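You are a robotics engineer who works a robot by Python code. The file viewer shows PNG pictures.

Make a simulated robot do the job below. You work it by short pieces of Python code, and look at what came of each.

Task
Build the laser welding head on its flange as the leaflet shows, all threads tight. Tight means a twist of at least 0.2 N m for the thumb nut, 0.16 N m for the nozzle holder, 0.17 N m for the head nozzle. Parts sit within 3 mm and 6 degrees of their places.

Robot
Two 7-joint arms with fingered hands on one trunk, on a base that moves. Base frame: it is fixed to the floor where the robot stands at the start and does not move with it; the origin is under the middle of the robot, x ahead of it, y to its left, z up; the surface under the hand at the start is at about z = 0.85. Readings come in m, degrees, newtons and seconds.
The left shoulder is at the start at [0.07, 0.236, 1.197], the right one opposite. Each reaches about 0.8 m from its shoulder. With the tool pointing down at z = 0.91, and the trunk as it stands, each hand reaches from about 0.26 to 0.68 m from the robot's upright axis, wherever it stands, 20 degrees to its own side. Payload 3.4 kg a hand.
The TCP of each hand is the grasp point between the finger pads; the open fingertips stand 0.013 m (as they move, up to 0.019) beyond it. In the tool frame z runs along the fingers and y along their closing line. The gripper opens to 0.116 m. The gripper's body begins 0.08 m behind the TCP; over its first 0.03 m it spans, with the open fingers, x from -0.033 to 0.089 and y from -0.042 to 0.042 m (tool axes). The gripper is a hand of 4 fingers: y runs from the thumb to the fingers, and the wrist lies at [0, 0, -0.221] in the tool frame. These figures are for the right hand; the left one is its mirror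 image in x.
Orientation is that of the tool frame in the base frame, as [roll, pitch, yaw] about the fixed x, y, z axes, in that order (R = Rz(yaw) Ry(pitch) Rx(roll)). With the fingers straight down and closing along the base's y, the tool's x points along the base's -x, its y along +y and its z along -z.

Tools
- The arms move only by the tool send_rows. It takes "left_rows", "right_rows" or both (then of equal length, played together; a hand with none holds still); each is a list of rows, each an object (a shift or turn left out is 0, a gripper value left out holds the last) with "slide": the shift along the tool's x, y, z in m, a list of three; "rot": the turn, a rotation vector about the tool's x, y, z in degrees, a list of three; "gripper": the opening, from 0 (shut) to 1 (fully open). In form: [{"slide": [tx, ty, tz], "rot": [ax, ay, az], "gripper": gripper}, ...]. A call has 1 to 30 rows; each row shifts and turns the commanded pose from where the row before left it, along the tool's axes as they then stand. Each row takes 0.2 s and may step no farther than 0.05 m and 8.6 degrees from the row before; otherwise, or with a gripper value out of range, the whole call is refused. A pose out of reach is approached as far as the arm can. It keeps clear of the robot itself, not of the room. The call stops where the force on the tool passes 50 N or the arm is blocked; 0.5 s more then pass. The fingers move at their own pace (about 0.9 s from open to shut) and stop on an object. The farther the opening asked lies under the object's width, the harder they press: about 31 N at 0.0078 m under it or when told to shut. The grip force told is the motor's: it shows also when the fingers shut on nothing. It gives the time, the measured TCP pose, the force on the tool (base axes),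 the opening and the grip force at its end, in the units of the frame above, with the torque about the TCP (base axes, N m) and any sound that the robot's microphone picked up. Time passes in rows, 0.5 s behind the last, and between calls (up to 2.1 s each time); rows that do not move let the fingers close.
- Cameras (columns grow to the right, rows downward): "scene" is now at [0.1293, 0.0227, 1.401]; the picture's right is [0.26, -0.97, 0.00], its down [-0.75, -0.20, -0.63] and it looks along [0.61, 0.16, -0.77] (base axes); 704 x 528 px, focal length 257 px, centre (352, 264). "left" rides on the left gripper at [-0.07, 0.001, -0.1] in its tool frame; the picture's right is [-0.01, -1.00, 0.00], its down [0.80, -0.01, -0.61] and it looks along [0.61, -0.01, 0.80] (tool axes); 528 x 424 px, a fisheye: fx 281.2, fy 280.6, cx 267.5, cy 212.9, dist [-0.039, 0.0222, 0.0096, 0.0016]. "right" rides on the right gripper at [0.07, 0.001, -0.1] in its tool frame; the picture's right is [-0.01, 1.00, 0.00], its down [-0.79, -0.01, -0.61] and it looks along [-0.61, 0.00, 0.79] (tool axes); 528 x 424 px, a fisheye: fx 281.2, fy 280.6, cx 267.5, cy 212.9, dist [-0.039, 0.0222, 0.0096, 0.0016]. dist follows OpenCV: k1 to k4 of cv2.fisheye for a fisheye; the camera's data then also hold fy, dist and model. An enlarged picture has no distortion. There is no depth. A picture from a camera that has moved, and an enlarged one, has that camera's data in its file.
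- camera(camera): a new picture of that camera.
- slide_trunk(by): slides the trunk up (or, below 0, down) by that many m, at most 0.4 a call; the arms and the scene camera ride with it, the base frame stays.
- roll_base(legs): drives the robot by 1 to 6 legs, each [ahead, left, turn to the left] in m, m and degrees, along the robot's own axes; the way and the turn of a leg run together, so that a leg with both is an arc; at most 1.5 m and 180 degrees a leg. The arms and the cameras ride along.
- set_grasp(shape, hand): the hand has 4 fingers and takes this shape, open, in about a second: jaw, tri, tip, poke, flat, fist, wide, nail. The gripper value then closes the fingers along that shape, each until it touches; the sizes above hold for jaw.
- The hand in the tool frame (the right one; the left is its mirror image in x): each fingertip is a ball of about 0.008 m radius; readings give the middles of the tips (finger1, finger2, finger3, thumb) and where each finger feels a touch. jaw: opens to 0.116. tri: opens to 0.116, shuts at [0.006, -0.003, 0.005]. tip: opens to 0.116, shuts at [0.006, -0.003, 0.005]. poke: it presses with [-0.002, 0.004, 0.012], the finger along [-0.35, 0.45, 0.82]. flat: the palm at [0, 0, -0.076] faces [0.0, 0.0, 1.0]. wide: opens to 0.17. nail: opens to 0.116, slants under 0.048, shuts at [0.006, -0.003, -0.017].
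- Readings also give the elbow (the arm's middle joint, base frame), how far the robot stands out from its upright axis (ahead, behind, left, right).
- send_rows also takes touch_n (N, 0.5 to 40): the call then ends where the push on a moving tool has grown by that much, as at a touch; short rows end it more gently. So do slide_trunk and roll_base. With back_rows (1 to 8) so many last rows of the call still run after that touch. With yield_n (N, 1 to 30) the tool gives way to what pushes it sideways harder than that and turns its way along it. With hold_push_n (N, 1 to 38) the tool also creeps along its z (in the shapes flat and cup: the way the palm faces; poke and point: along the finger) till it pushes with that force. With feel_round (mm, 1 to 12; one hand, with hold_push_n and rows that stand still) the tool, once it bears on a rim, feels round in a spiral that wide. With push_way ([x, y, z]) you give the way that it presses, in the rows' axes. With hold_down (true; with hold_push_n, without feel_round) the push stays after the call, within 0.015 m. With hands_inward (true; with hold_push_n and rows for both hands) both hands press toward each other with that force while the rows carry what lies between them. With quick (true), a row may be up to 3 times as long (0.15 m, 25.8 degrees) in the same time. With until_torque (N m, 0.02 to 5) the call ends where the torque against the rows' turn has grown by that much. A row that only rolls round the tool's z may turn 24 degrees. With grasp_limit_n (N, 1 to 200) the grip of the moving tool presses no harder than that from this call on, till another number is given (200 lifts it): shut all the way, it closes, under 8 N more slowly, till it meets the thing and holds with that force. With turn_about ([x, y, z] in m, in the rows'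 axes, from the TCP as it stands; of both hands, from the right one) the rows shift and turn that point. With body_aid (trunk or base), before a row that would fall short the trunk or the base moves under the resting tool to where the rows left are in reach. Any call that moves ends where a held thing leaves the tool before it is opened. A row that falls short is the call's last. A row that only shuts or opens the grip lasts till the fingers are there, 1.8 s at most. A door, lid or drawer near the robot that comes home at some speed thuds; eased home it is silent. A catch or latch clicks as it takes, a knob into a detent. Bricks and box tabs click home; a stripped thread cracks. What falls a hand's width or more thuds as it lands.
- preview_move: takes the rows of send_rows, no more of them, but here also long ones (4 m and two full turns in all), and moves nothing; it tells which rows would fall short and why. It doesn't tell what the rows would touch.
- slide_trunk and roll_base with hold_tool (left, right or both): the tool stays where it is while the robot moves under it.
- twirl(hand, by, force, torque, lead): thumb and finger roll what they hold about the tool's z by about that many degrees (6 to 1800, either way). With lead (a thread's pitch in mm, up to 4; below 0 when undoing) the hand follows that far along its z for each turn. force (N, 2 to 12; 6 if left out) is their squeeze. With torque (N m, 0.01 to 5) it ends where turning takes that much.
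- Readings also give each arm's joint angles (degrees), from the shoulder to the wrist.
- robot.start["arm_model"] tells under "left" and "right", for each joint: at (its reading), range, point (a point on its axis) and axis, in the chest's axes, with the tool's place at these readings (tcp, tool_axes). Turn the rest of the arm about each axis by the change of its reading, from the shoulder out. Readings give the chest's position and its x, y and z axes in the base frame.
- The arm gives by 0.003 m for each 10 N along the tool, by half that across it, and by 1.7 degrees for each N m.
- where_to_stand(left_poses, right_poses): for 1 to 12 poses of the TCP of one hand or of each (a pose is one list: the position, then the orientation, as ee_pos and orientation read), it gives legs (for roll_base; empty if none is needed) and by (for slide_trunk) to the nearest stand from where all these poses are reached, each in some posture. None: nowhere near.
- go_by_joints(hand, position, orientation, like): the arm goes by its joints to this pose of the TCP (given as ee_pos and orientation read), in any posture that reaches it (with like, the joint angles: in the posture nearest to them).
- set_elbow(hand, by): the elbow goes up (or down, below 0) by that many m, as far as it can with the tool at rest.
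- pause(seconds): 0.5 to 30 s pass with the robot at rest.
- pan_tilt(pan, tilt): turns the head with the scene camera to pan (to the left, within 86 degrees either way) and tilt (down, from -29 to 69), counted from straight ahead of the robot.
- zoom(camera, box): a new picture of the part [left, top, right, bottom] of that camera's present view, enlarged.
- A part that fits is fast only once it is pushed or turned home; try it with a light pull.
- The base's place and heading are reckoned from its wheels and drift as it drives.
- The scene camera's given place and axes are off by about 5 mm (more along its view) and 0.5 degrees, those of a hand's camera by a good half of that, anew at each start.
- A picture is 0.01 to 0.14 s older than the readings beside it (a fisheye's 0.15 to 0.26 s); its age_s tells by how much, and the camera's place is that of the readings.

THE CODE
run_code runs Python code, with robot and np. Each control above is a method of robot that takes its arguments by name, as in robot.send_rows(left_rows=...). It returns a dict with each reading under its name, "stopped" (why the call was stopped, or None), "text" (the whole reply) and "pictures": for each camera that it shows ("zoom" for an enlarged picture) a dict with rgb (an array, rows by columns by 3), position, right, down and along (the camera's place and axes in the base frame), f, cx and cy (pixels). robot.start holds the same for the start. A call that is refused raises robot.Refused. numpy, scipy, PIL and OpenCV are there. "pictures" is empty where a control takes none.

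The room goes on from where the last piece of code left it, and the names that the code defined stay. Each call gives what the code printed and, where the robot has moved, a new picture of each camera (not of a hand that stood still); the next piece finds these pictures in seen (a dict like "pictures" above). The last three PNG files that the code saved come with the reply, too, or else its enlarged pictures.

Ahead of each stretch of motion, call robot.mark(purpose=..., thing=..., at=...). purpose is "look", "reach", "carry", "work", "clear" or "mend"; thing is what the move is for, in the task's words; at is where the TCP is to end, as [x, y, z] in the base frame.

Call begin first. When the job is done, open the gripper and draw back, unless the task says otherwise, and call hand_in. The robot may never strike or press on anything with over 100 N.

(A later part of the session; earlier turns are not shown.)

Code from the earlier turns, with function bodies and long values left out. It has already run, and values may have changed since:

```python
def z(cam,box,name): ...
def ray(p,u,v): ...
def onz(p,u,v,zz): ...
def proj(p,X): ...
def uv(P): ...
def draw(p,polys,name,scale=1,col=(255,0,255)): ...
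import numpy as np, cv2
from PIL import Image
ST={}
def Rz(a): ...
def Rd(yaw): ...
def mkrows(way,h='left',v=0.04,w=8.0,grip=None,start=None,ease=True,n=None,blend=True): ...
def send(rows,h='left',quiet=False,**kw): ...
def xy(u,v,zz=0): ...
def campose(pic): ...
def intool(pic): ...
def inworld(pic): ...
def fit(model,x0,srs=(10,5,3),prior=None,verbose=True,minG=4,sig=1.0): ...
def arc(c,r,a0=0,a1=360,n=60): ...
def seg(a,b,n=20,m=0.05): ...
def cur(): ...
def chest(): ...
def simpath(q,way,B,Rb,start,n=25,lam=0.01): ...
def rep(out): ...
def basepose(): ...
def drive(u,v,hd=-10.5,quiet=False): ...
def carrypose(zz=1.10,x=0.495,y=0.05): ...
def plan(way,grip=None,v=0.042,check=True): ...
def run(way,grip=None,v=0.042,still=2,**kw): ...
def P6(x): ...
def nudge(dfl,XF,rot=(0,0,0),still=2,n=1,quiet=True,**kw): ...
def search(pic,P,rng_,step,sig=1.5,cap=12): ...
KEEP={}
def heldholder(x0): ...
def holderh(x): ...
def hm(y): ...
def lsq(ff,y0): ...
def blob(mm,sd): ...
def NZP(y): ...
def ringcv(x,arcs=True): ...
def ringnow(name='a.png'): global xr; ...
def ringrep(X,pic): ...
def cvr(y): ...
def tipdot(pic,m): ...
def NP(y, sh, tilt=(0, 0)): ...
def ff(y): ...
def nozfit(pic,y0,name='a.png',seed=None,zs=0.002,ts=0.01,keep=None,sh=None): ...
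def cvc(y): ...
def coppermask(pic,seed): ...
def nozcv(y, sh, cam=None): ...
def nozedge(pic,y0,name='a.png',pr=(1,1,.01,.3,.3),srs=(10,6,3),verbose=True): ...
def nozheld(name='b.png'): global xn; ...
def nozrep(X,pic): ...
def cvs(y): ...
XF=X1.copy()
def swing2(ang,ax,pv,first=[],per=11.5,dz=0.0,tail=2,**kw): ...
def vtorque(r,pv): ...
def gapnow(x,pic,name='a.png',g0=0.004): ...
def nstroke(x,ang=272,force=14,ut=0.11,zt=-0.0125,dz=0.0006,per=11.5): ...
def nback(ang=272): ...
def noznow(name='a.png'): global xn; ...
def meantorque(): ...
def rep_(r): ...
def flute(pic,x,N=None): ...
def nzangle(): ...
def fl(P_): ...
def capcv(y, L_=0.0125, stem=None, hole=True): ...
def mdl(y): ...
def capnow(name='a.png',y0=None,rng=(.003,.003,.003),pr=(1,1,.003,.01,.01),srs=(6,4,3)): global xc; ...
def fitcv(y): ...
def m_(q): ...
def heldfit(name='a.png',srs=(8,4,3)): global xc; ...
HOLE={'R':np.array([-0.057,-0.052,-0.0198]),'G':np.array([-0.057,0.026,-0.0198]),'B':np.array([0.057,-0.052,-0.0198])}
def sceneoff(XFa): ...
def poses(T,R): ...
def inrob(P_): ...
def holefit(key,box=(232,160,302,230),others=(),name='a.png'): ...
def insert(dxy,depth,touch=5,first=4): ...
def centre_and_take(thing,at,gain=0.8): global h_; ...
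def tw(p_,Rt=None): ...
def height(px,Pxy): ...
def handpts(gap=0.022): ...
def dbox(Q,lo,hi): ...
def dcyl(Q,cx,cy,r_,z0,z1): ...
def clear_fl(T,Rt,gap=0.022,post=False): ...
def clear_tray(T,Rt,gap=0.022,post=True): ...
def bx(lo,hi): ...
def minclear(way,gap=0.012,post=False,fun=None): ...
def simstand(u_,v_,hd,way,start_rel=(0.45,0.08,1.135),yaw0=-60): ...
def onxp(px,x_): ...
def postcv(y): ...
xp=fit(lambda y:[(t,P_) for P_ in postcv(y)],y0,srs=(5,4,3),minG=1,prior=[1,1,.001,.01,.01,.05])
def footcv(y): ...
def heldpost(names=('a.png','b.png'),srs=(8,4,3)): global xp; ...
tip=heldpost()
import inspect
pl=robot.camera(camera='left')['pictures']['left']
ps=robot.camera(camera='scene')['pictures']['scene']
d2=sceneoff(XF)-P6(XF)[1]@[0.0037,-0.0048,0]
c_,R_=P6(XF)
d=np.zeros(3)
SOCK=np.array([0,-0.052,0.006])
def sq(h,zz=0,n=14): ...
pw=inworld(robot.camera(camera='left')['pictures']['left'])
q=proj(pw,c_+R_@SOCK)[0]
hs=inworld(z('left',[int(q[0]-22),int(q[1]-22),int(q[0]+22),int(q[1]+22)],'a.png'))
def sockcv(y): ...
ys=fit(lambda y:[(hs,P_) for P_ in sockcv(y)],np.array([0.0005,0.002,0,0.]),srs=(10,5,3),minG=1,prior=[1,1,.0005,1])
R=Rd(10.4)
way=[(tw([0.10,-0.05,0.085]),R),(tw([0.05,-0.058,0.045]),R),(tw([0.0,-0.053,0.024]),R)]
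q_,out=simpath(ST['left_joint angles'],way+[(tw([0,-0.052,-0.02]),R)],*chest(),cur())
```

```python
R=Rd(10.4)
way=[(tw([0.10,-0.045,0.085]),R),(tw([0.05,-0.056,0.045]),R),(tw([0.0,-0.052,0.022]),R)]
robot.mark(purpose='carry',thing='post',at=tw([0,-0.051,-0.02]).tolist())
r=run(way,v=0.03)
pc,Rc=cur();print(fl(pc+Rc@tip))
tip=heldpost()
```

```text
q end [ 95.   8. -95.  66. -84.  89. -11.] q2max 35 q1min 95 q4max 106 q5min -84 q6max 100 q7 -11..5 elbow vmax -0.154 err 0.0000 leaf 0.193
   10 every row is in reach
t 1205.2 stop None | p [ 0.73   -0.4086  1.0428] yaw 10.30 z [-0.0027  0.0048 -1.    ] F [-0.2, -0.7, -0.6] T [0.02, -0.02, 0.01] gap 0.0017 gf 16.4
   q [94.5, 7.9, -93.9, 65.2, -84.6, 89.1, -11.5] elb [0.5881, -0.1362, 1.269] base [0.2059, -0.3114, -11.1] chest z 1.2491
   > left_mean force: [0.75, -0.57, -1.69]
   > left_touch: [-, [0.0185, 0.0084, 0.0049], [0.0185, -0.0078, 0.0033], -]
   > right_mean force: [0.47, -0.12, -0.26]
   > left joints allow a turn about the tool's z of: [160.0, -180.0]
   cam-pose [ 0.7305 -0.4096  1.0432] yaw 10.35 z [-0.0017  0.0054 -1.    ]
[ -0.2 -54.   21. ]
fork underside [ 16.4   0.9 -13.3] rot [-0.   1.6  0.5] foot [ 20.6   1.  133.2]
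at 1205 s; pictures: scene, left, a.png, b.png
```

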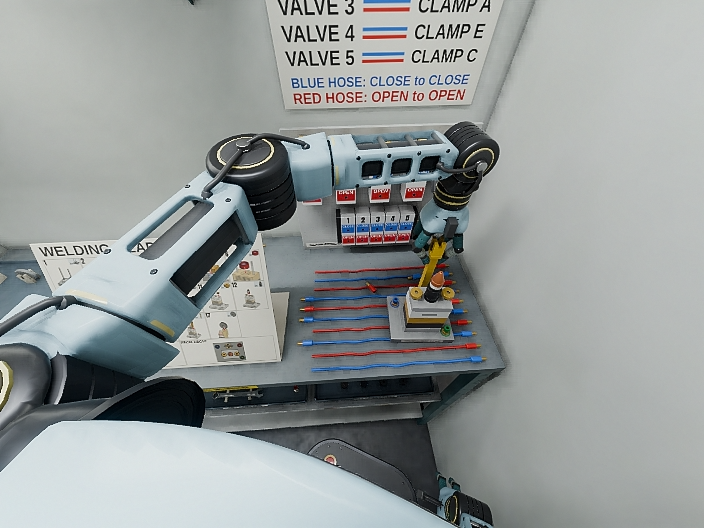

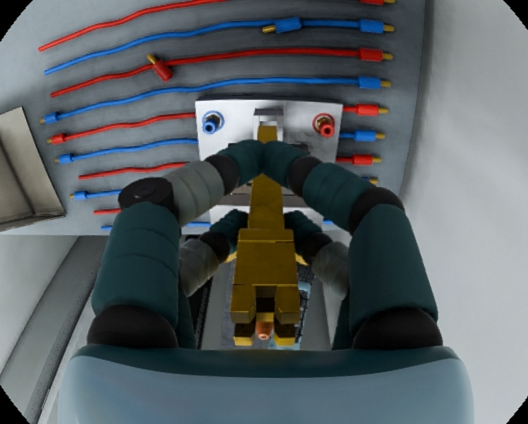

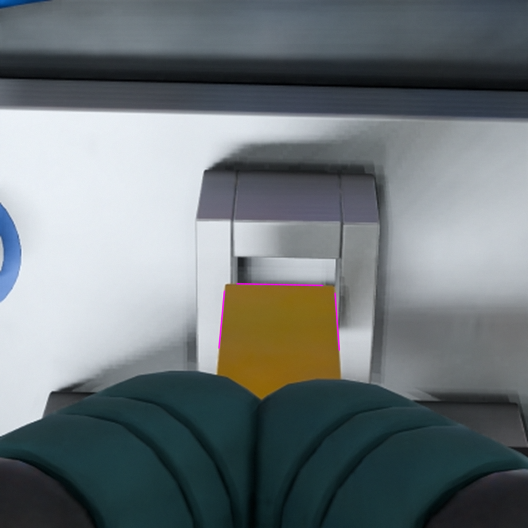

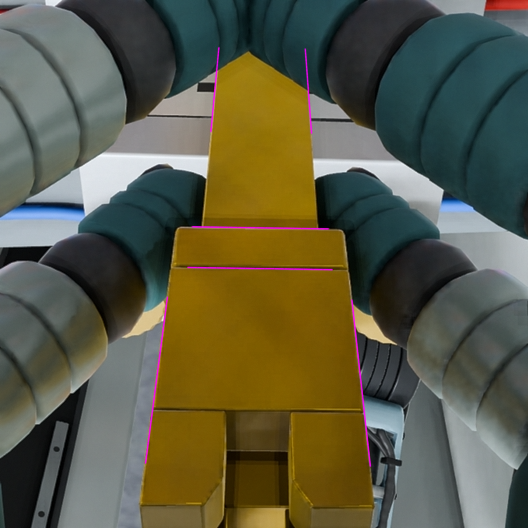

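```python
def sockfit(name='a.png',zpr=0.001,box=(240,95,296,151),ymax=0.003):
    h=z('left',list(box),name);t=intool(h);pc,Rc=campose(h);Rt_=Rc.T@R_;s0=Rc.T@(c_+R_@(SOCK+[0.0004,0.002,0])-pc)
    def cv_(y):
        Rr_=Rt_@Rz(np.degrees(y[3]));L=[seg([-.014,-.014,0],[.014,-.014,0],24),seg([-.0083,-.0083,0],[.0083,-.0083,0],20),seg([-.014,-.014,0],[-.014,ymax,0],16),seg([.014,-.014,0],[.014,ymax,0],16),seg([-.0083,-.014,0],[-.0083,-.005,0],10),seg([.0083,-.014,0],[.0083,-.005,0],10)]
        return [np.array(P_)@Rr_.T+y[:3] for P_ in L]
    y0=np.array([*s0,-0.01]);y0[:3]+=search(t,np.concatenate(cv_(y0)),(.004,.004,0.0),(.0002,.0002,.001))
    y=fit(lambda y:[(t,P_) for P_ in cv_(y)],y0,srs=(8,4,3),minG=1,prior=[1,1,zpr,1.0])
    draw(t,cv_(y)+list(footcv(xp)),name)
    dd=Rt_.T@(y[:3]-tip);print('socket in tool',np.round(y[:3]*1000,2),'kin',np.round(s0*1000,1),'yaw %.2f'%np.degrees(y[3]),'foot->socket (flange mm)',np.round(dd*1000,2));return dd
dd=sockfit()
```

```text
fit [ 0.0227 -0.      0.1502 -0.0131] n 100 of 96 inl 0.76 med 0.37 px
socket in tool [ 22.66  -0.04 150.25] kin [ 24.6   1.8 148.1] yaw -0.75 foot->socket (flange mm) [ -0.98   2.11 -17.08]
at 1205 s; pictures: a.png
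```

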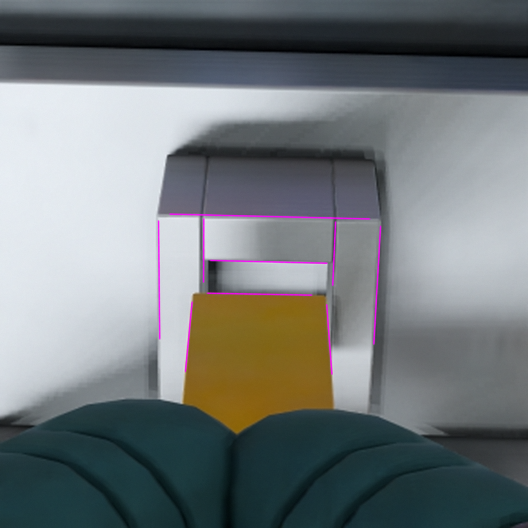

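```python
r=nudge([dd[0]*0.9,dd[1]*0.9,-0.0115],XF,n=4)
tip=heldpost(names=('b.png','c.png'));dd=sockfit(box=(240,100,296,156))
```

```text
fork underside [ 16.5   0.9 -13.2] rot [-0.1  1.7  0.6] foot [ 20.7   1.3 133.3]
fit [ 0.0202  0.0027  0.1388 -0.0136] n 100 of 96 inl 0.80 med 0.26 px
socket in tool [ 20.17   2.69 138.82] kin [ 22.8   2.7 137.2] yaw -0.78 foot->socket (flange mm) [ 1.4  -0.52 -5.54]
at 1207 s; pictures: scene, left, b.png, c.png, a.png
```

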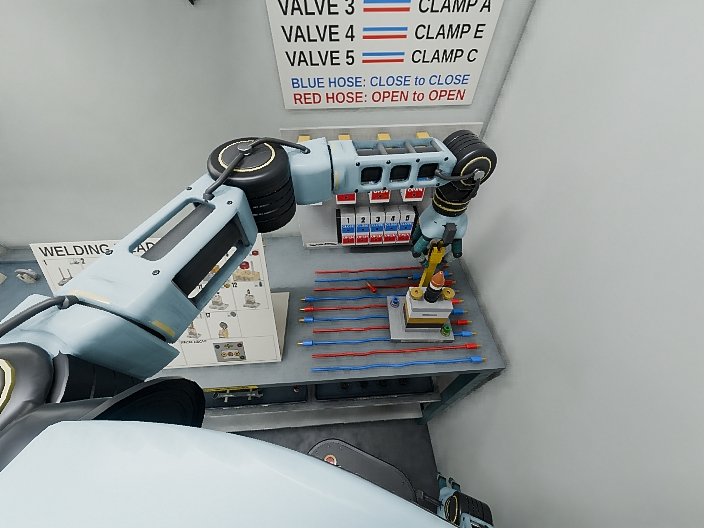

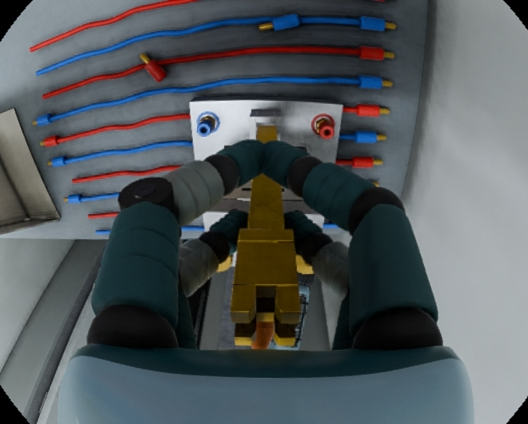

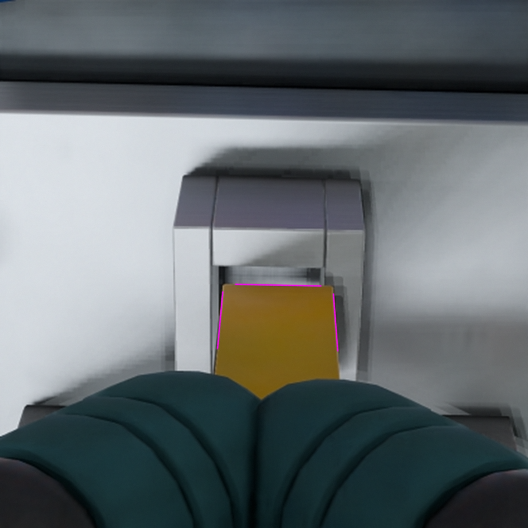

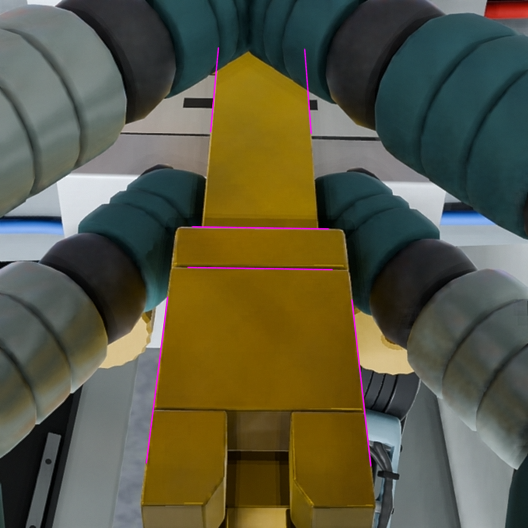

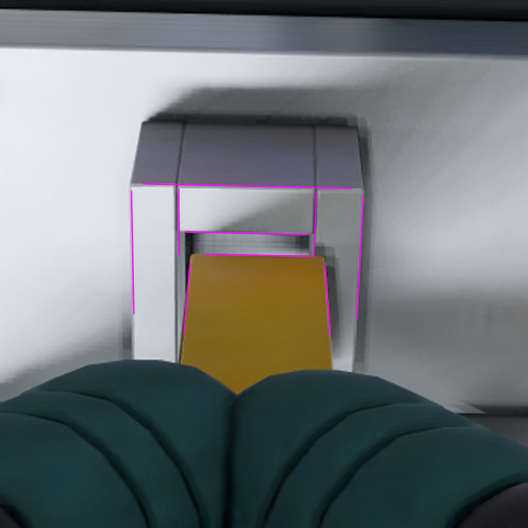

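```python
r=nudge([dd[0]*0.8,dd[1]*0.8,-0.003],XF,n=2)
tip=heldpost(names=('b.png','c.png'));dd=sockfit(box=(240,100,296,156))
print(ST['left_force'] if 'left_force' in ST else [k for k in ST if 'left' in k])
```

```text
fork underside [ 16.5   0.9 -13.2] rot [-0.1  1.6  0.5] foot [ 20.5   1.2 133.3]
fit [ 0.0199  0.0015  0.1349 -0.0112] n 100 of 96 inl 0.76 med 0.31 px
socket in tool [ 19.87   1.47 134.95] kin [ 21.6   1.2 133.3] yaw -0.64 foot->socket (flange mm) [ 0.27 -0.66 -1.67]
[0.4, 0.1, -0.8]
at 1207 s; pictures: scene, left, b.png, c.png, a.png
```

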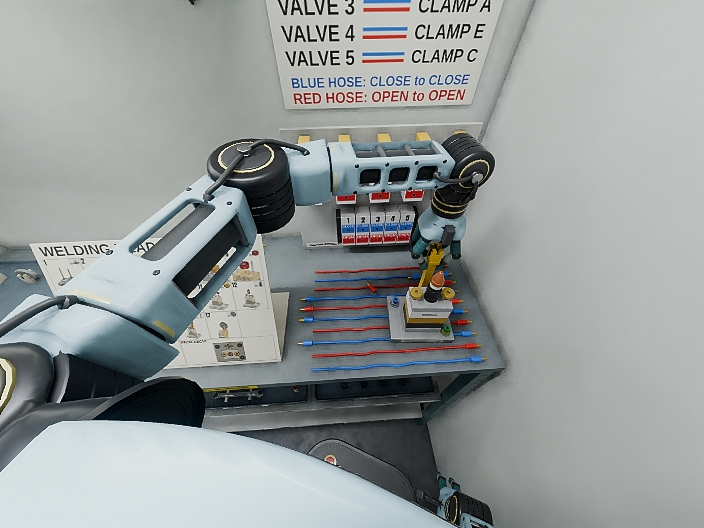

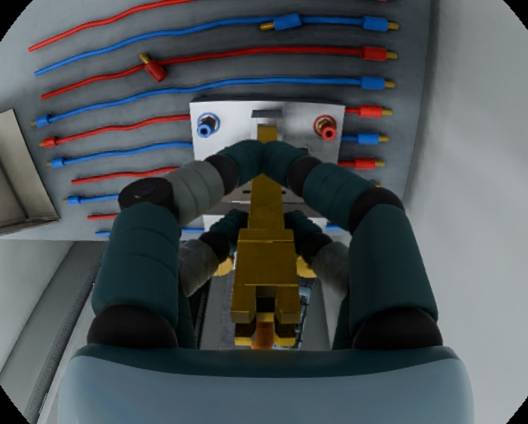

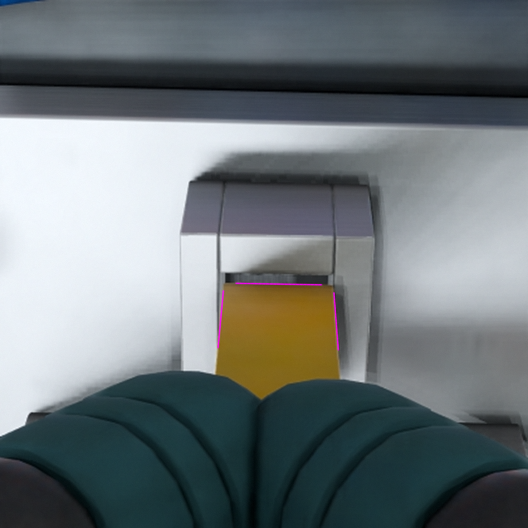

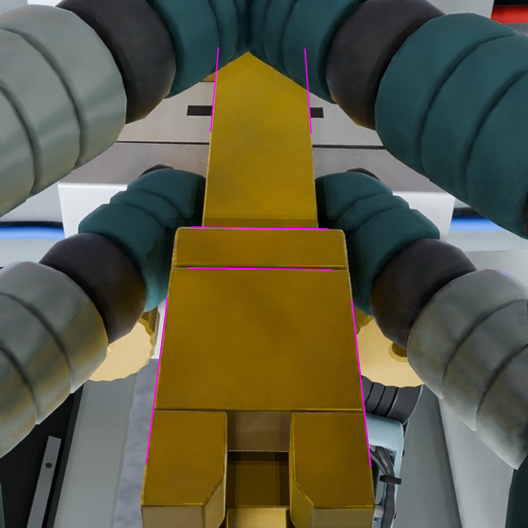

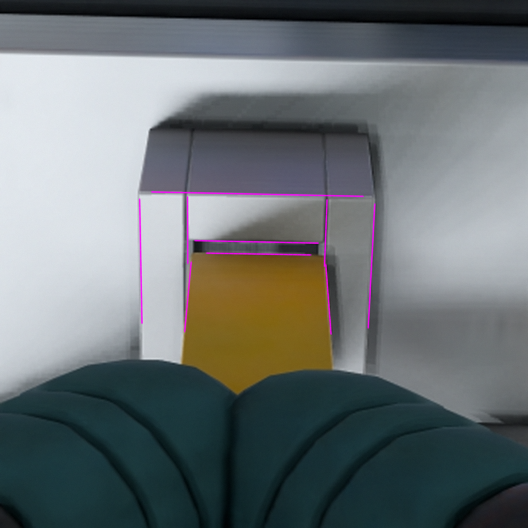

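```python
robot.mark(purpose='carry',thing='post',at=(cur()[0]+[0,0,-0.028]).tolist())
z0=cur()[0][2]
r=insert([0.0002,-0.0005],0.031,touch=5)
pc,Rc=cur();print('sank %.1f'%((z0-pc[2])*1000),fl(pc+Rc@tip));print([l for l in r['text'].split('\n') if 'sound' in l])
h1=z('left',[225,85,305,165],'a.png');h2=z('left',[190,160,345,315],'b.png')
```

```text
t 1211.6 stop stopped in row 18 (left hand): the force on the tool changed by as much as was asked; the commanded pose now lies on the row's line, as far along as the tool got | p [ 0.7272 -0.4083  1.0038] yaw 10.20 z [-0.0041  0.0028 -1.    ] F [-2.7, 1.3, 0.6] T [0.01, 0.01, -0.03] gap 0.0018 gf 15.5
   q [90.9, 8.0, -95.8, 65.6, -86.8, 85.3, -11.1] elb [0.5872, -0.1373, 1.2479] base [0.2058, -0.3114, -11.1] chest z 1.2494
   > left_touch: [-, [0.0191, 0.0082, 0.0044], [0.0183, -0.0079, 0.0043], -]
   > left joints allow a turn about the tool's z of: [160.0, -180.0]
   > heard: snap
   > stopped in row 18 (left hand): the force on the tool changed by as much as was asked; the commanded pose now lies on the row's line, as far along as the tool got
sank 25.3 [  1.6 -50.8 -19.1]
[]
at 1212 s; pictures: scene, left, a.png, b.png
```

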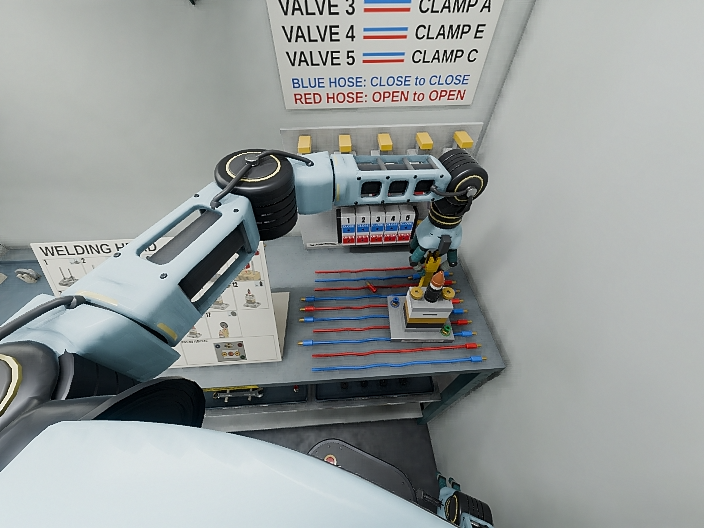

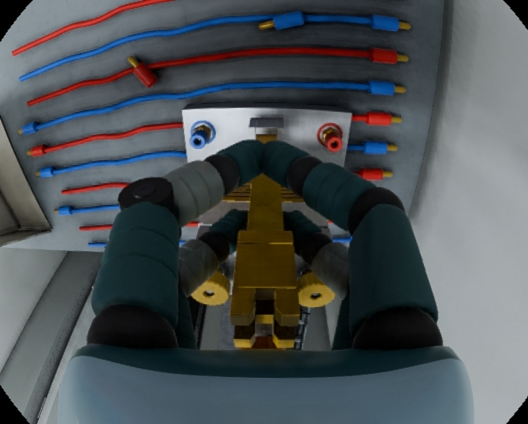

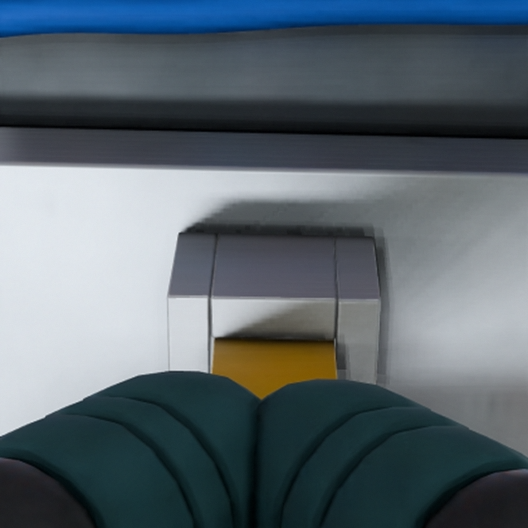

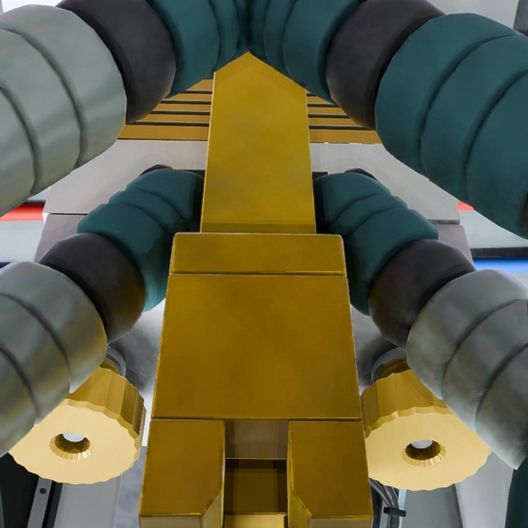

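```python
robot.mark(purpose='work',thing='post',at=(cur()[0]+[0,0,0.002]).tolist())
z0=cur()[0][2]
r=send([{'slide':[0,0,-0.001]}]*4+[{},{}],touch_n=4)
pc,Rc=cur();print('rose %.1f'%((pc[2]-z0)*1000))
dd=sockfit(box=(240,105,296,161),ymax=-0.003)
```

```text
t 1213.1 stop stopped in row 5 (left hand): the force on the tool changed by as much as was asked; the commanded pose now lies on the row's line, as far along as the tool got | p [ 0.727  -0.4083  1.0039] yaw 10.20 z [-0.0009  0.0052 -1.    ] F [0.7, 0.0, 0.4] T [0.01, 0.03, -0.01] gap 0.0017 gf 16.2
   q [90.9, 8.2, -95.9, 66.3, -86.9, 85.2, -10.7] elb [0.591, -0.1407, 1.2492] base [0.2059, -0.3114, -11.1] chest z 1.2484
   > left_touch: [-, [0.0187, 0.0075, 0.0045], [0.0188, -0.0074, 0.0041], -]
   > left joints allow a turn about the tool's z of: [160.0, -180.0]
   > stopped in row 5 (left hand): the force on the tool changed by as much as was asked; the commanded pose now lies on the row's line, as far along as the tool got
rose 0.0
fit [ 0.0193  0.0019  0.1069 -0.0159] n 99 of 96 inl 0.75 med 0.27 px
socket in tool [ 19.31   1.86 106.88] kin [ 22.2   1.5 108.1] yaw -0.91 foot->socket (flange mm) [ 0.59 -1.19 26.4 ]
at 1213 s; pictures: scene, a.png
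```

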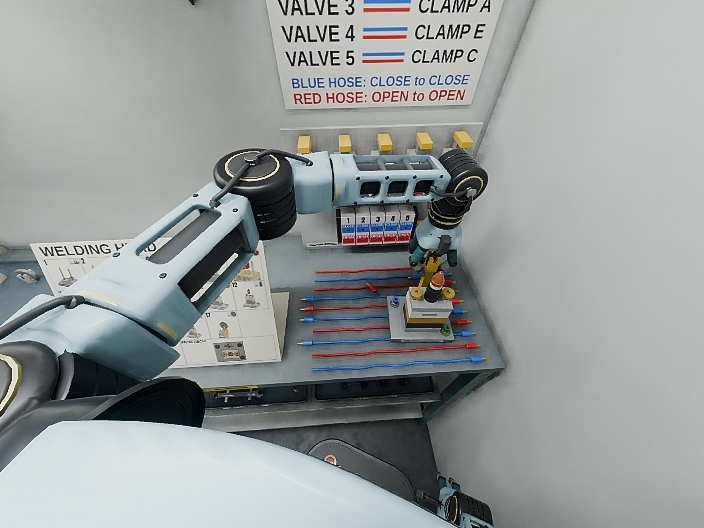

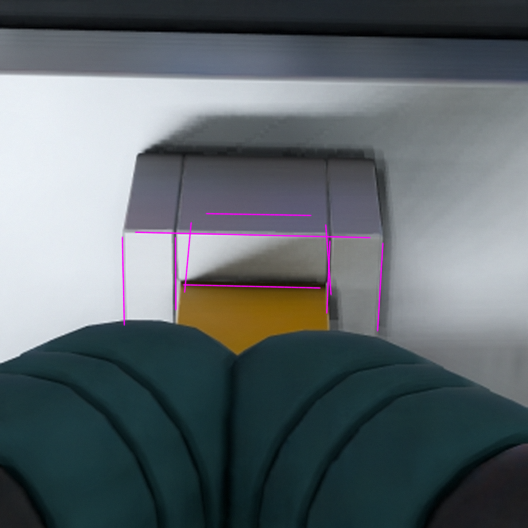

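```python
print([k for k in KEEP])
for k,n in [('wheel4','a.png'),('wheel3','b.png')]:
    print(k,KEEP[k]['position'],KEEP[k]['f']);Image.fromarray(KEEP[k]['rgb']).save(n)
p_=z('scene',[195,305,255,365],'c.png')
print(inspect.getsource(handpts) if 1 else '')
```

```text
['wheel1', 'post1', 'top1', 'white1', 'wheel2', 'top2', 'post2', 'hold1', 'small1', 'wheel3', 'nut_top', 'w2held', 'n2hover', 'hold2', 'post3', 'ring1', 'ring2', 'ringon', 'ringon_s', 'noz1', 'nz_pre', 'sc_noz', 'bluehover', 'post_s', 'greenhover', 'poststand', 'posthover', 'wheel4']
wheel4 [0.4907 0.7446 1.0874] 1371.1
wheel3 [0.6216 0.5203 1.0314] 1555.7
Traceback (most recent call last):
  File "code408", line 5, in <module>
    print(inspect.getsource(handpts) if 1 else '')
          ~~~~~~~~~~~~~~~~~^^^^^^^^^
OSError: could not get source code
at 1213 s; pictures: a.png, b.png, c.png
```

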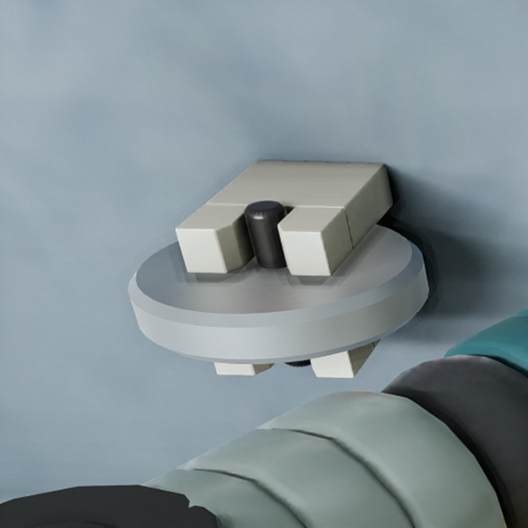

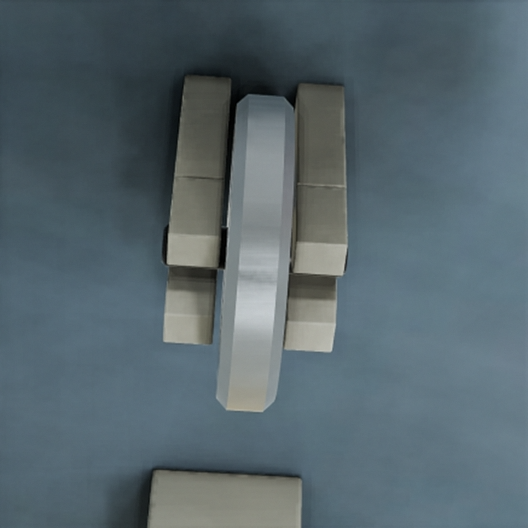

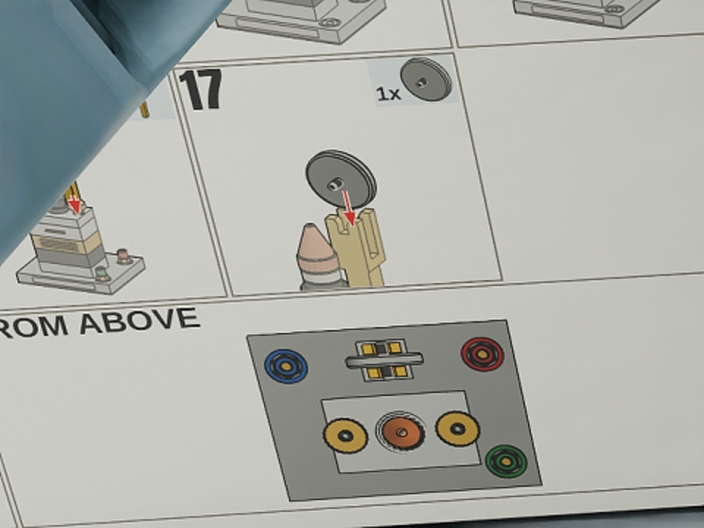

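```python
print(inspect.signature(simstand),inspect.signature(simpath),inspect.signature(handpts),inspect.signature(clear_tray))
pc,Rc=cur()
way=[(pc+[0,0,0.045],Rc),(pc+[0,0,0.105],Rc),(carrypose(1.135,0.45,0.08),Rd(100))]
print(minclear(way[:2],gap=0.038,post=True));print(minclear(way,gap=0.038,post=True))
rows,ok=plan(way)
H_,nm=handpts(0.007)
for n_ in sorted(set(nm)):
    m_=np.array([k==n_ for k in nm]);print(n_,np.round(H_[m_][:3]*1000,1).tolist())
```

```text
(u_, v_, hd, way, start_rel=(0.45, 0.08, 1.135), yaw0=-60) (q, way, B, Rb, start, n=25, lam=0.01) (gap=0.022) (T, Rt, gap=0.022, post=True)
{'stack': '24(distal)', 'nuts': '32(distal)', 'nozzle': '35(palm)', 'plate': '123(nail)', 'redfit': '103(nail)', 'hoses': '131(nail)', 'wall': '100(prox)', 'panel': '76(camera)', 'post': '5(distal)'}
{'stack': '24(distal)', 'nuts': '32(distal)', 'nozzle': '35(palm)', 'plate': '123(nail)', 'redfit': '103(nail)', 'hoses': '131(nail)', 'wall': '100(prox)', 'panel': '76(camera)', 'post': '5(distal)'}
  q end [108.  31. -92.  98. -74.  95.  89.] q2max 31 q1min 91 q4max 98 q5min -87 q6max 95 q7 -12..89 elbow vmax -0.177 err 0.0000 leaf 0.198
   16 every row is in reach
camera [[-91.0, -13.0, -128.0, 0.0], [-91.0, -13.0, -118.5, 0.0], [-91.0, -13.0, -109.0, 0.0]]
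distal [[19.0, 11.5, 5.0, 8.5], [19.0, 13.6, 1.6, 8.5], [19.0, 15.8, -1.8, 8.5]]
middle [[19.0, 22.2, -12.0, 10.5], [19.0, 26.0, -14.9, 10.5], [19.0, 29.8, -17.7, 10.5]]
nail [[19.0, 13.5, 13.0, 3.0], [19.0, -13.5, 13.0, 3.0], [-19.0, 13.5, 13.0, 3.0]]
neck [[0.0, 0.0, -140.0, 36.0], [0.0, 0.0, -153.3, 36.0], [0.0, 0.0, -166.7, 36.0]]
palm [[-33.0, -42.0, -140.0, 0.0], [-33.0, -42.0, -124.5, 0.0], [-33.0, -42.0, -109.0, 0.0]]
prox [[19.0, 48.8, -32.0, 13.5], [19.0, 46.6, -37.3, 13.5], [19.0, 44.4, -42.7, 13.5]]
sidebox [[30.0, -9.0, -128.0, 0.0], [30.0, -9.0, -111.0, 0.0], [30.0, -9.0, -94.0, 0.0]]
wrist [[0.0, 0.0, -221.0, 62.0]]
at 1213 s; pictures: scene
```

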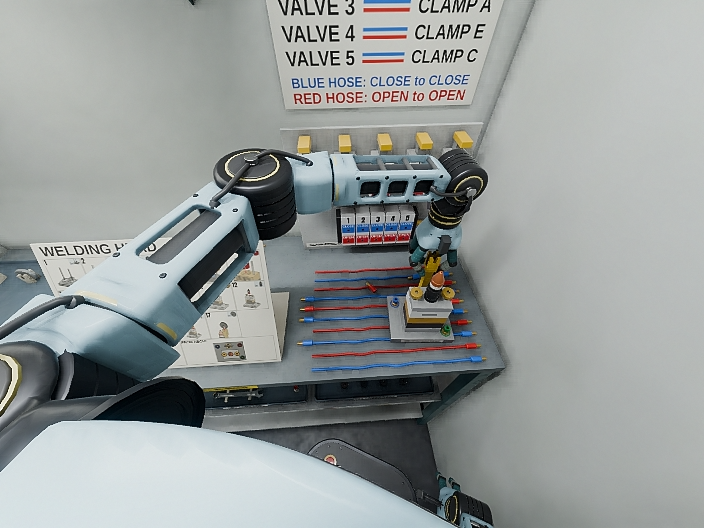

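```python
pc,Rc=cur()
way=[(pc+[0,0,0.05],Rc),(pc+[0,0,0.11],Rc),(carrypose(1.135,0.45,0.08),Rd(100))]
robot.mark(purpose='clear',thing='post',at=way[-1][0].tolist())
rows=mkrows(way,v=0.042,start=(pc,Rc))
for i,r_ in enumerate(rows):
    if i==len(rows)-6: r_['gripper']=0.2
r=send([{'gripper':0.37}]+rows+[{}],grasp_limit_n=200)
ps=robot.camera(camera='scene')['pictures']['scene'];q=proj(ps,c_+R_@[0,-0.02,0.08])[0]
p_=z('scene',[int(q[0]-60),int(q[1]-50),int(q[0]+60),int(q[1]+40)],'c.png')
```

```text
t 1217.8 stop None | p [ 0.6634 -0.3201  1.1362] yaw 99.90 z [-0.0009  0.0052 -1.    ] F [-0.4, -0.4, 0.0] T [0.01, 0.02, 0.0] gap 0.0239 gf 0.1
   q [108.3, 30.0, -92.4, 97.1, -73.6, 94.9, 88.6] elb [0.5748, -0.0288, 1.3272] base [0.2059, -0.3114, -11.1] chest z 1.2484
   > left joints allow a turn about the tool's z of: [260.0, -110.0]
at 1218 s; pictures: scene, left, c.png
```

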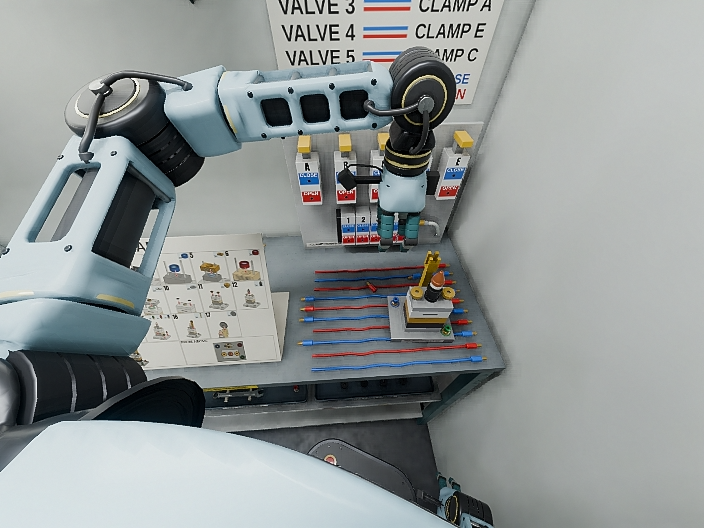

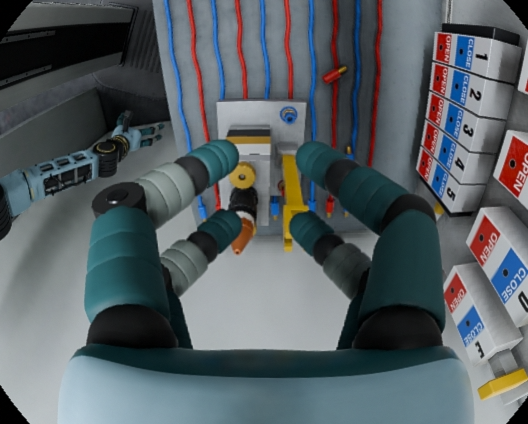

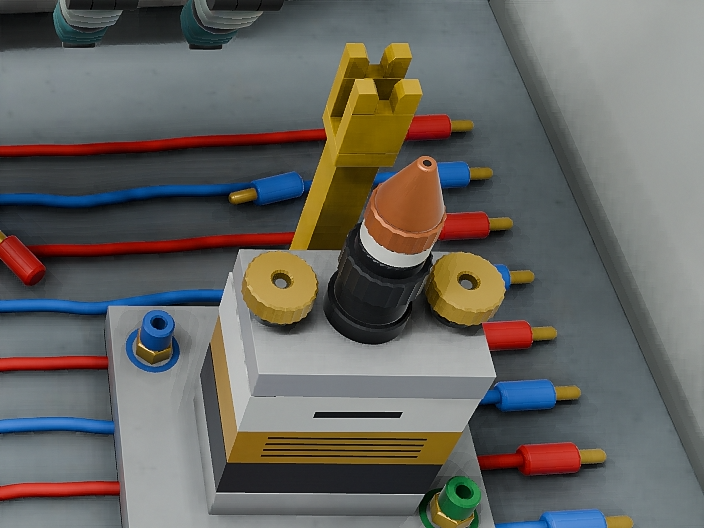

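```python
Rw=Rd(105);Pw=xy(0.75,0.4975,0.903)
Tw=Pw-Rw@np.array([-0.0184,0.0008,0.005])
for u_,v_,hd in [(0.108,0.135,-10.5),(0.108,0.15,-10.5),(0.108,0.17,-10.5),(0.108,0.15,-5)]:
    print(u_,v_,hd);o=simstand(u_,v_,hd,[(Tw+[0,0,0.12],Rw),(Tw,Rw)],yaw0=100)
print(clear_tray(Tw,Rw,0.024,False));print(ST['how far the robot stands out'] if 'how far the robot stands out' in ST else [k for k in ST])
print(uv(cur()[0]),uv(basepose()[0]))
```

```text
0.108 0.135 -10.5
  q end [  86.   77. -109.   65.  -81.   69.   13.] q2max 83 q1min 86 q4max 109 q5min -89 q6max 95 q7 13..87 elbow vmax 0.532 err 0.0000 leaf 0.000
0.108 0.15 -10.5
  q end [  86.   76. -109.   67.  -82.   69.   15.] q2max 82 q1min 86 q4max 109 q5min -88 q6max 95 q7 15..87 elbow vmax 0.544 err 0.0000 leaf 0.000
0.108 0.17 -10.5
  q end [  86.   75. -108.   69.  -83.   69.   19.] q2max 81 q1min 86 q4max 108 q5min -88 q6max 95 q7 19..87 elbow vmax 0.559 err 0.0000 leaf 0.000
0.108 0.15 -5
  q end [  84.   66. -105.   61.  -82.   71.   15.] q2max 72 q1min 84 q4max 104 q5min -87 q6max 95 q7 15..87 elbow vmax 0.544 err 0.0000 leaf 0.000
{'lwall': '109(camera)', 'rim': '147(distal)', 'back': '33(prox)', 'floor': '38(nail)'}
['stopped', 'text', 'time', 'left_ee_pos', 'left_orientation', 'left_force', 'left_wrist_torque', 'left_finger_gap', 'left_gripper_force', 'left_shape', 'left_fingertips', 'left_joint angles', 'left_elbow', 'right_ee_pos', 'right_orientation', 'right_force', 'right_wrist_torque', 'right_finger_gap', 'right_gripper_force', 'right_shape', 'right_fingertips', 'right_joint angles', 'right_elbow', 'trunk travel left (down, up)', 'robot x, y, heading', 'stands out', 'chest position', 'chest axes', 'head pan, tilt', "left joints allow a turn about the tool's z of", "right joints allow a turn about the tool's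 z of", 'left_mean force', 'right_mean force', 'left_touch', 'stopped in row 8 (left hand)', 'stopped in row 9 (left hand)', 'stopped in row 3 (left hand)', 'stopped in row 26 (left hand)', 'stopped in row 10 (left hand)', 'stopped in row 21 (left hand)', 'stopped in row 12 (left hand)', 'stopped in row 16 (left hand)', 'a touch in row 9; it went on from row 10', 'a touch in row 8; it went on from row 11', 'heard', 'a touch in row 9; it went on from row 12', 'stopped in row 6 (left hand)', 'stopped in row 4 (left hand)', 'stopped in row 13 (left hand)', 'fingers rolled', 'strokes', 'stopped in row 19 (left hand)', 'stopped in row 18 (left hand)', 'stopped in row 5 (left hand)']
[ 0.5581 -0.4803  1.1366] [ 0.1183 -0.3541  0.    ]
at 1218 s; pictures: none, as the robot has not moved
```

```python
o=simstand(0.108,0.15,-10.5,[(xy(0.63,0.29,1.135),Rd(102)),(Tw+[0,0,0.09],Rw),(Tw,Rw)],yaw0=100)
robot.mark(purpose='reach',thing='wheel',at=Tw.tolist())
r=drive(0.108,0.15)
ps=robot.camera(camera='scene')['pictures']['scene'];q=proj(ps,xy(0.75,0.4975,0.885))[0];print(q)
sw=z('scene',[int(q[0]-24),int(q[1]-18),int(q[0]+24),int(q[1]+18)],'c.png')
```

```text
q end [  87.   76. -110.   67.  -81.   69.   15.] q2max 85 q1min 87 q4max 112 q5min -89 q6max 104 q7 15..88 elbow vmax 0.551 err 0.0000 leaf 0.008
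base [0.1118 0.1504] -11.1 stop None t 1221.5 []
[210.4645 261.6589]
at 1222 s; pictures: scene, right, left, c.png
```

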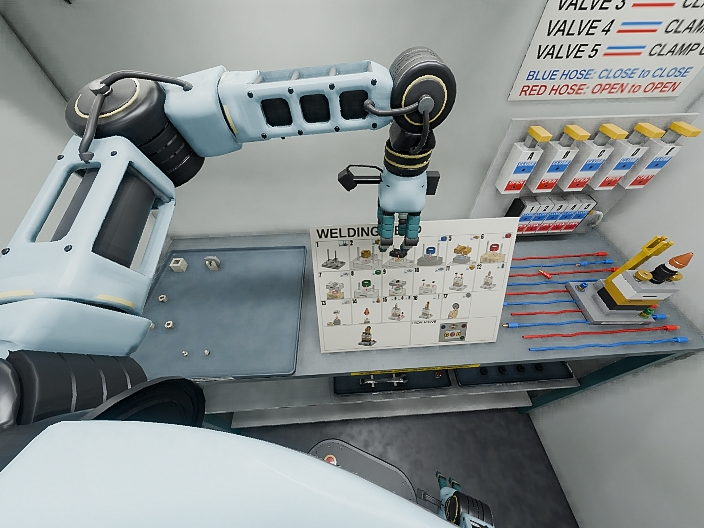

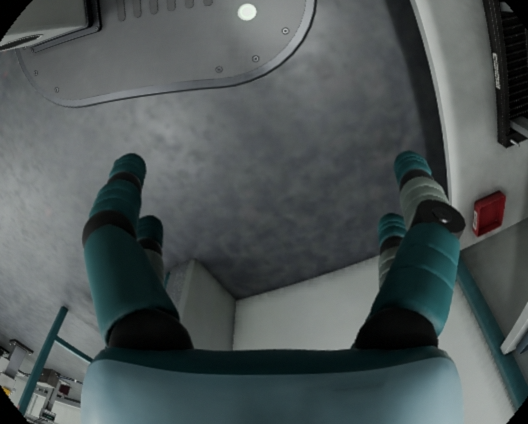

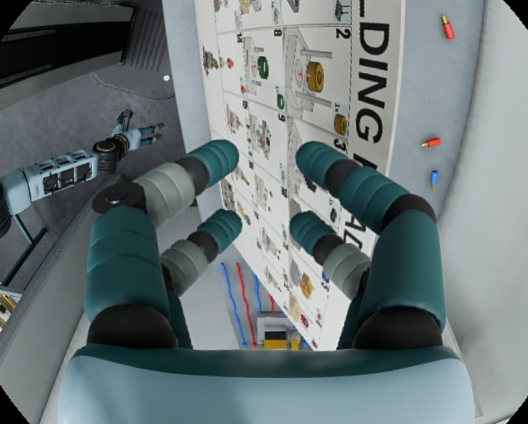

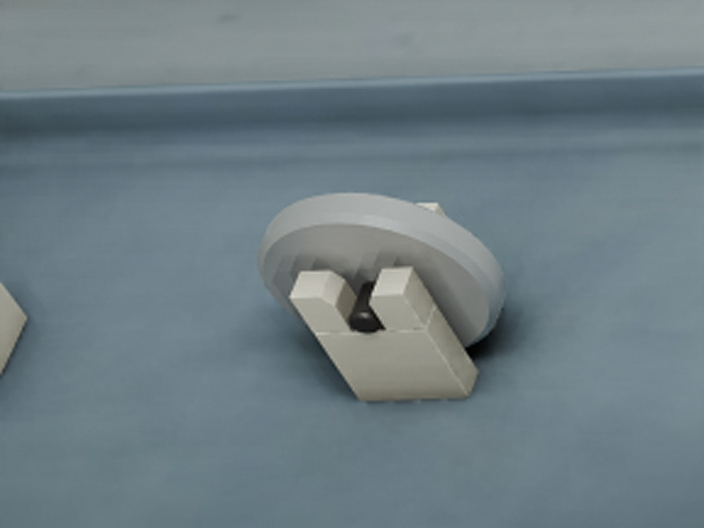

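```python
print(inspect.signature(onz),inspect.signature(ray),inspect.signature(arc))
A_=onz(sw,360,401,0.854);B_=onz(sw,470,399,0.854);C_=onz(sw,478,372,0.854)
print(uv(A_),uv(B_),uv(C_),np.linalg.norm(A_-B_),np.degrees(np.arctan2(*(A_-B_)[[1,0]])))
e_=(A_-B_)/np.linalg.norm(A_-B_);n_=np.cross(e_,[0,0,1]);print(n_)
def onpl(p_,u_,v_,P0,n0):
    o,dv=ray(p_,u_,v_);return o+dv*((P0-o)@n0)/(dv@n0)
try:
    for nm_,px in [('seamL',(315,333)),('seamR',(424,329)),('toothL',(290,296)),('toothR',(403,292)),('axle',(366,322))]:
        P_=onpl(sw,*px,A_,n_);print(nm_,uv(P_))
    for px in [(262,258),(290,228),(330,222),(400,236),(460,275),(492,320),(480,342)]:
        P_=onpl(sw,*px,A_+n_*0.0075,n_);print(px,uv(P_))
except Exception as e: print(e)
```

```text
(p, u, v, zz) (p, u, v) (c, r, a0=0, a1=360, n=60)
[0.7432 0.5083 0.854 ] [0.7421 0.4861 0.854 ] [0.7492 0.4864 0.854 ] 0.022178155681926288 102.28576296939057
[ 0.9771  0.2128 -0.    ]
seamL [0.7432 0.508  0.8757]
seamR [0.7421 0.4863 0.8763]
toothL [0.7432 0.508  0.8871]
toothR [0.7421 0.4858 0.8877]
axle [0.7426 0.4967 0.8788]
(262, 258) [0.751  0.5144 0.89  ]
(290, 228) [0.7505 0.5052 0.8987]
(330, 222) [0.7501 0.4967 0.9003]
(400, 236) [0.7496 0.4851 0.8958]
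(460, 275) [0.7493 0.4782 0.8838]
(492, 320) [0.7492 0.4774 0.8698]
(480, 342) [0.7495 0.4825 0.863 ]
at 1222 s; pictures: none, as the robot has not moved
```

```python
Rw=Rd(103);PINA=np.array([-0.0184,0.0008,0.005])
Pw=xy(0.7535,0.4965,0.897);Tw=Pw-Rw@PINA
way=[(xy(0.585,0.27,1.135),Rd(101)),(xy(0.71,0.44,1.05),Rw),(Tw+[0,0,0.032],Rw)]
rows,ok=plan(way)
print(minclear(way,gap=0.024,post=False,fun=clear_tray))
```

```text
q end [  92.   80. -110.   71.  -84.   73.   15.] q2max 90 q1min 92 q4max 123 q5min -90 q6max 104 q7 15..89 elbow vmax 0.564 err 0.0000 leaf 0.027
   17 every row is in reach
{'lwall': '110(camera)', 'rim': '155(distal)', 'back': '29(prox)', 'floor': '64(nail)'}
at 1222 s; pictures: scene
```

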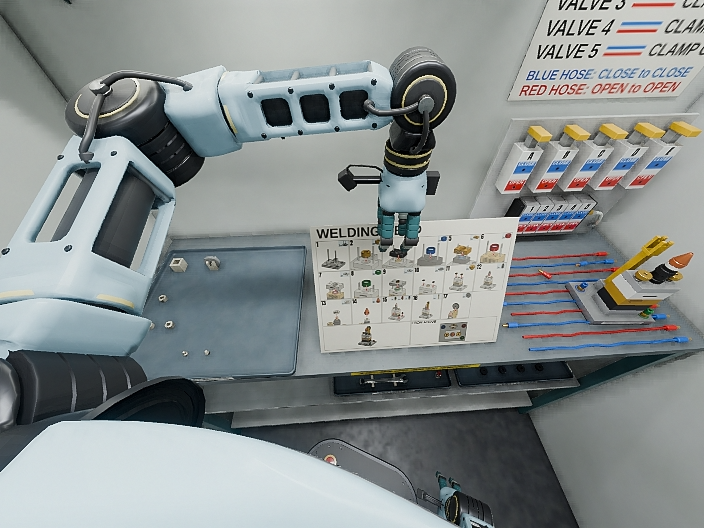

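```python
way=[(xy(0.60,0.28,1.14),Rd(101)),(xy(0.715,0.44,1.05),Rw),(Tw+[0,0,0.032],Rw)]
robot.mark(purpose='reach',thing='wheel',at=Tw.tolist())
r=run(way)
pw=inworld(robot.camera(camera='left')['pictures']['left']);q=proj(pw,xy(0.7535,0.4965,0.882))[0];print(q)
hw=z('left',[int(q[0]-55),int(q[1]-55),int(q[0]+55),int(q[1]+55)],'a.png');KEEP['wheelhover']=hw
```

```text
q end [  93.   80. -111.   71.  -83.   73.   15.] q2max 89 q1min 93 q4max 119 q5min -89 q6max 105 q7 15..88 elbow vmax 0.562 err 0.0000 leaf 0.020
   17 every row is in reach
t 1226.3 stop None | p [0.6042 0.6573 0.9323] yaw 103.00 z [-0.0013 -0.0021 -1.    ] F [-0.2, -0.3, 0.2] T [0.01, -0.02, -0.01] gap 0.0242 gf 0.0
   q [86.8, 79.7, -103.8, 71.0, -84.9, 73.7, 14.7] elb [0.3084, 0.6379, 1.236] base [0.0691, 0.1742, -11.1] chest z 1.2473
   > left_mean force: [0.34, 0.42, -0.18]
   > right_mean force: [0.14, -0.23, 0.3]
   > left joints allow a turn about the tool's z of: [180.0, -150.0]
   cam-pose [0.6037 0.6566 0.9308] yaw 102.89 z [ 0.0005 -0.0005 -1.    ]
[268.4817 123.8259]
at 1226 s; pictures: scene, left, a.png
```

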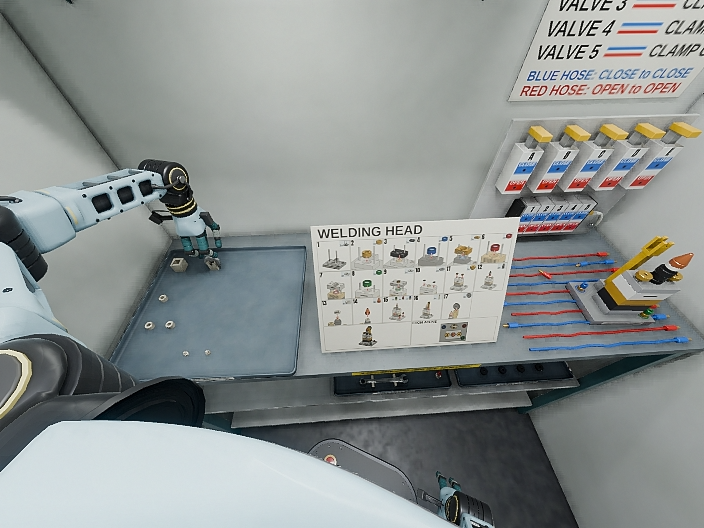

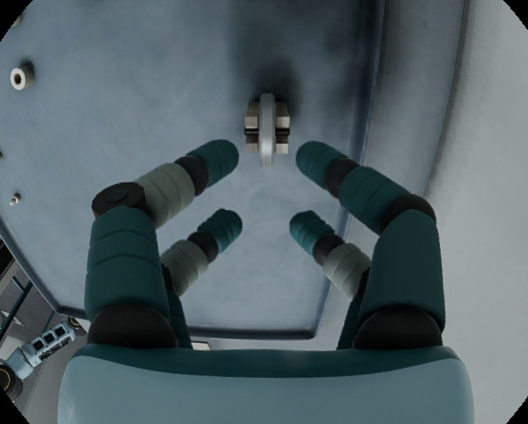

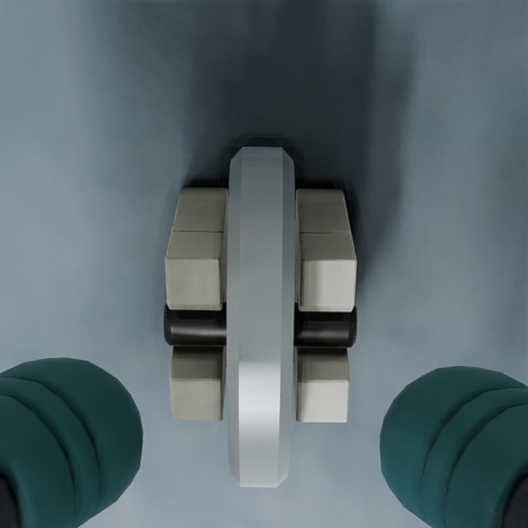

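```python
tw_=intool(hw);pc,Rc=campose(hw)
def rd(p_,u_,v_):
    dv=(u_-p_['cx'])/p_['f']*np.array(p_['right'])+(v_-p_['cy'])/p_['f']*np.array(p_['down'])+np.array(p_['along']);return np.array(p_['position']),dv/np.linalg.norm(dv)
def bywidth(p_,a,b,w):
    o,d1=rd(p_,*a);_,d2=rd(p_,*b);s_=w/np.linalg.norm(d1/d1[2]-d2/d2[2]);return o+d1/d1[2]*s_,o+d2/d2[2]*s_
for nm_,a,b in [('base',(181,188),(344,190)),('seam',(172,231),(352,233)),('tooth near edge',(165,258),(357,260)),('tooth far edge',(171,420),(347,422))]:
    P1,P2=bywidth(tw_,a,b,0.022);print(nm_,np.round(P1*1000,1),np.round(P2*1000,1),'world z %.4f'%(pc+Rc@P1)[2])
# wheel tangents and axle ray in the tool x-z plane
o,d1=rd(tw_,262,146.5);_,d2=rd(tw_,259,488);_,d3=rd(tw_,260,328)
bis=(d1+d2)/np.linalg.norm(d1+d2);half=np.arccos(d1@bis);print('half',np.degrees(half),'bis',bis,'axle ray',d3)
for r_ in (0.021,0.022,0.023): C_=o+bis*r_/np.sin(half);print(r_,np.round(C_*1000,1),'world z %.4f'%(pc+Rc@C_)[2])
ps=robot.camera(camera='scene')['pictures']['scene'];q=proj(ps,xy(0.75,0.4975,0.905))[0]
sw2=z('scene',[int(q[0]-32),int(q[1]-24),int(q[0]+32),int(q[1]+24)],'c.png')
```

```text
base [-27.9  11.8  62. ] [-27.9 -10.2  62. ] world z 0.8688
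seam [-27.8  11.8  43.4] [-27.7 -10.2  43.4] world z 0.8874
tooth near edge [-28.   11.9  32.5] [-28.  -10.1  32.5] world z 0.8984
tooth far edge [-8.  12.  32.3] [ -8.  -10.   32.3] world z 0.8985
half 7.72386710064371 bis [0.3525 0.0017 0.9358] axle ray [0.3553 0.002  0.9347]
0.021 [-15.6   0.9  45.1] world z 0.8857
0.022 [-12.9   1.   52.1] world z 0.8787
0.023 [-10.3   1.   59. ] world z 0.8718
at 1226 s; pictures: c.png
```

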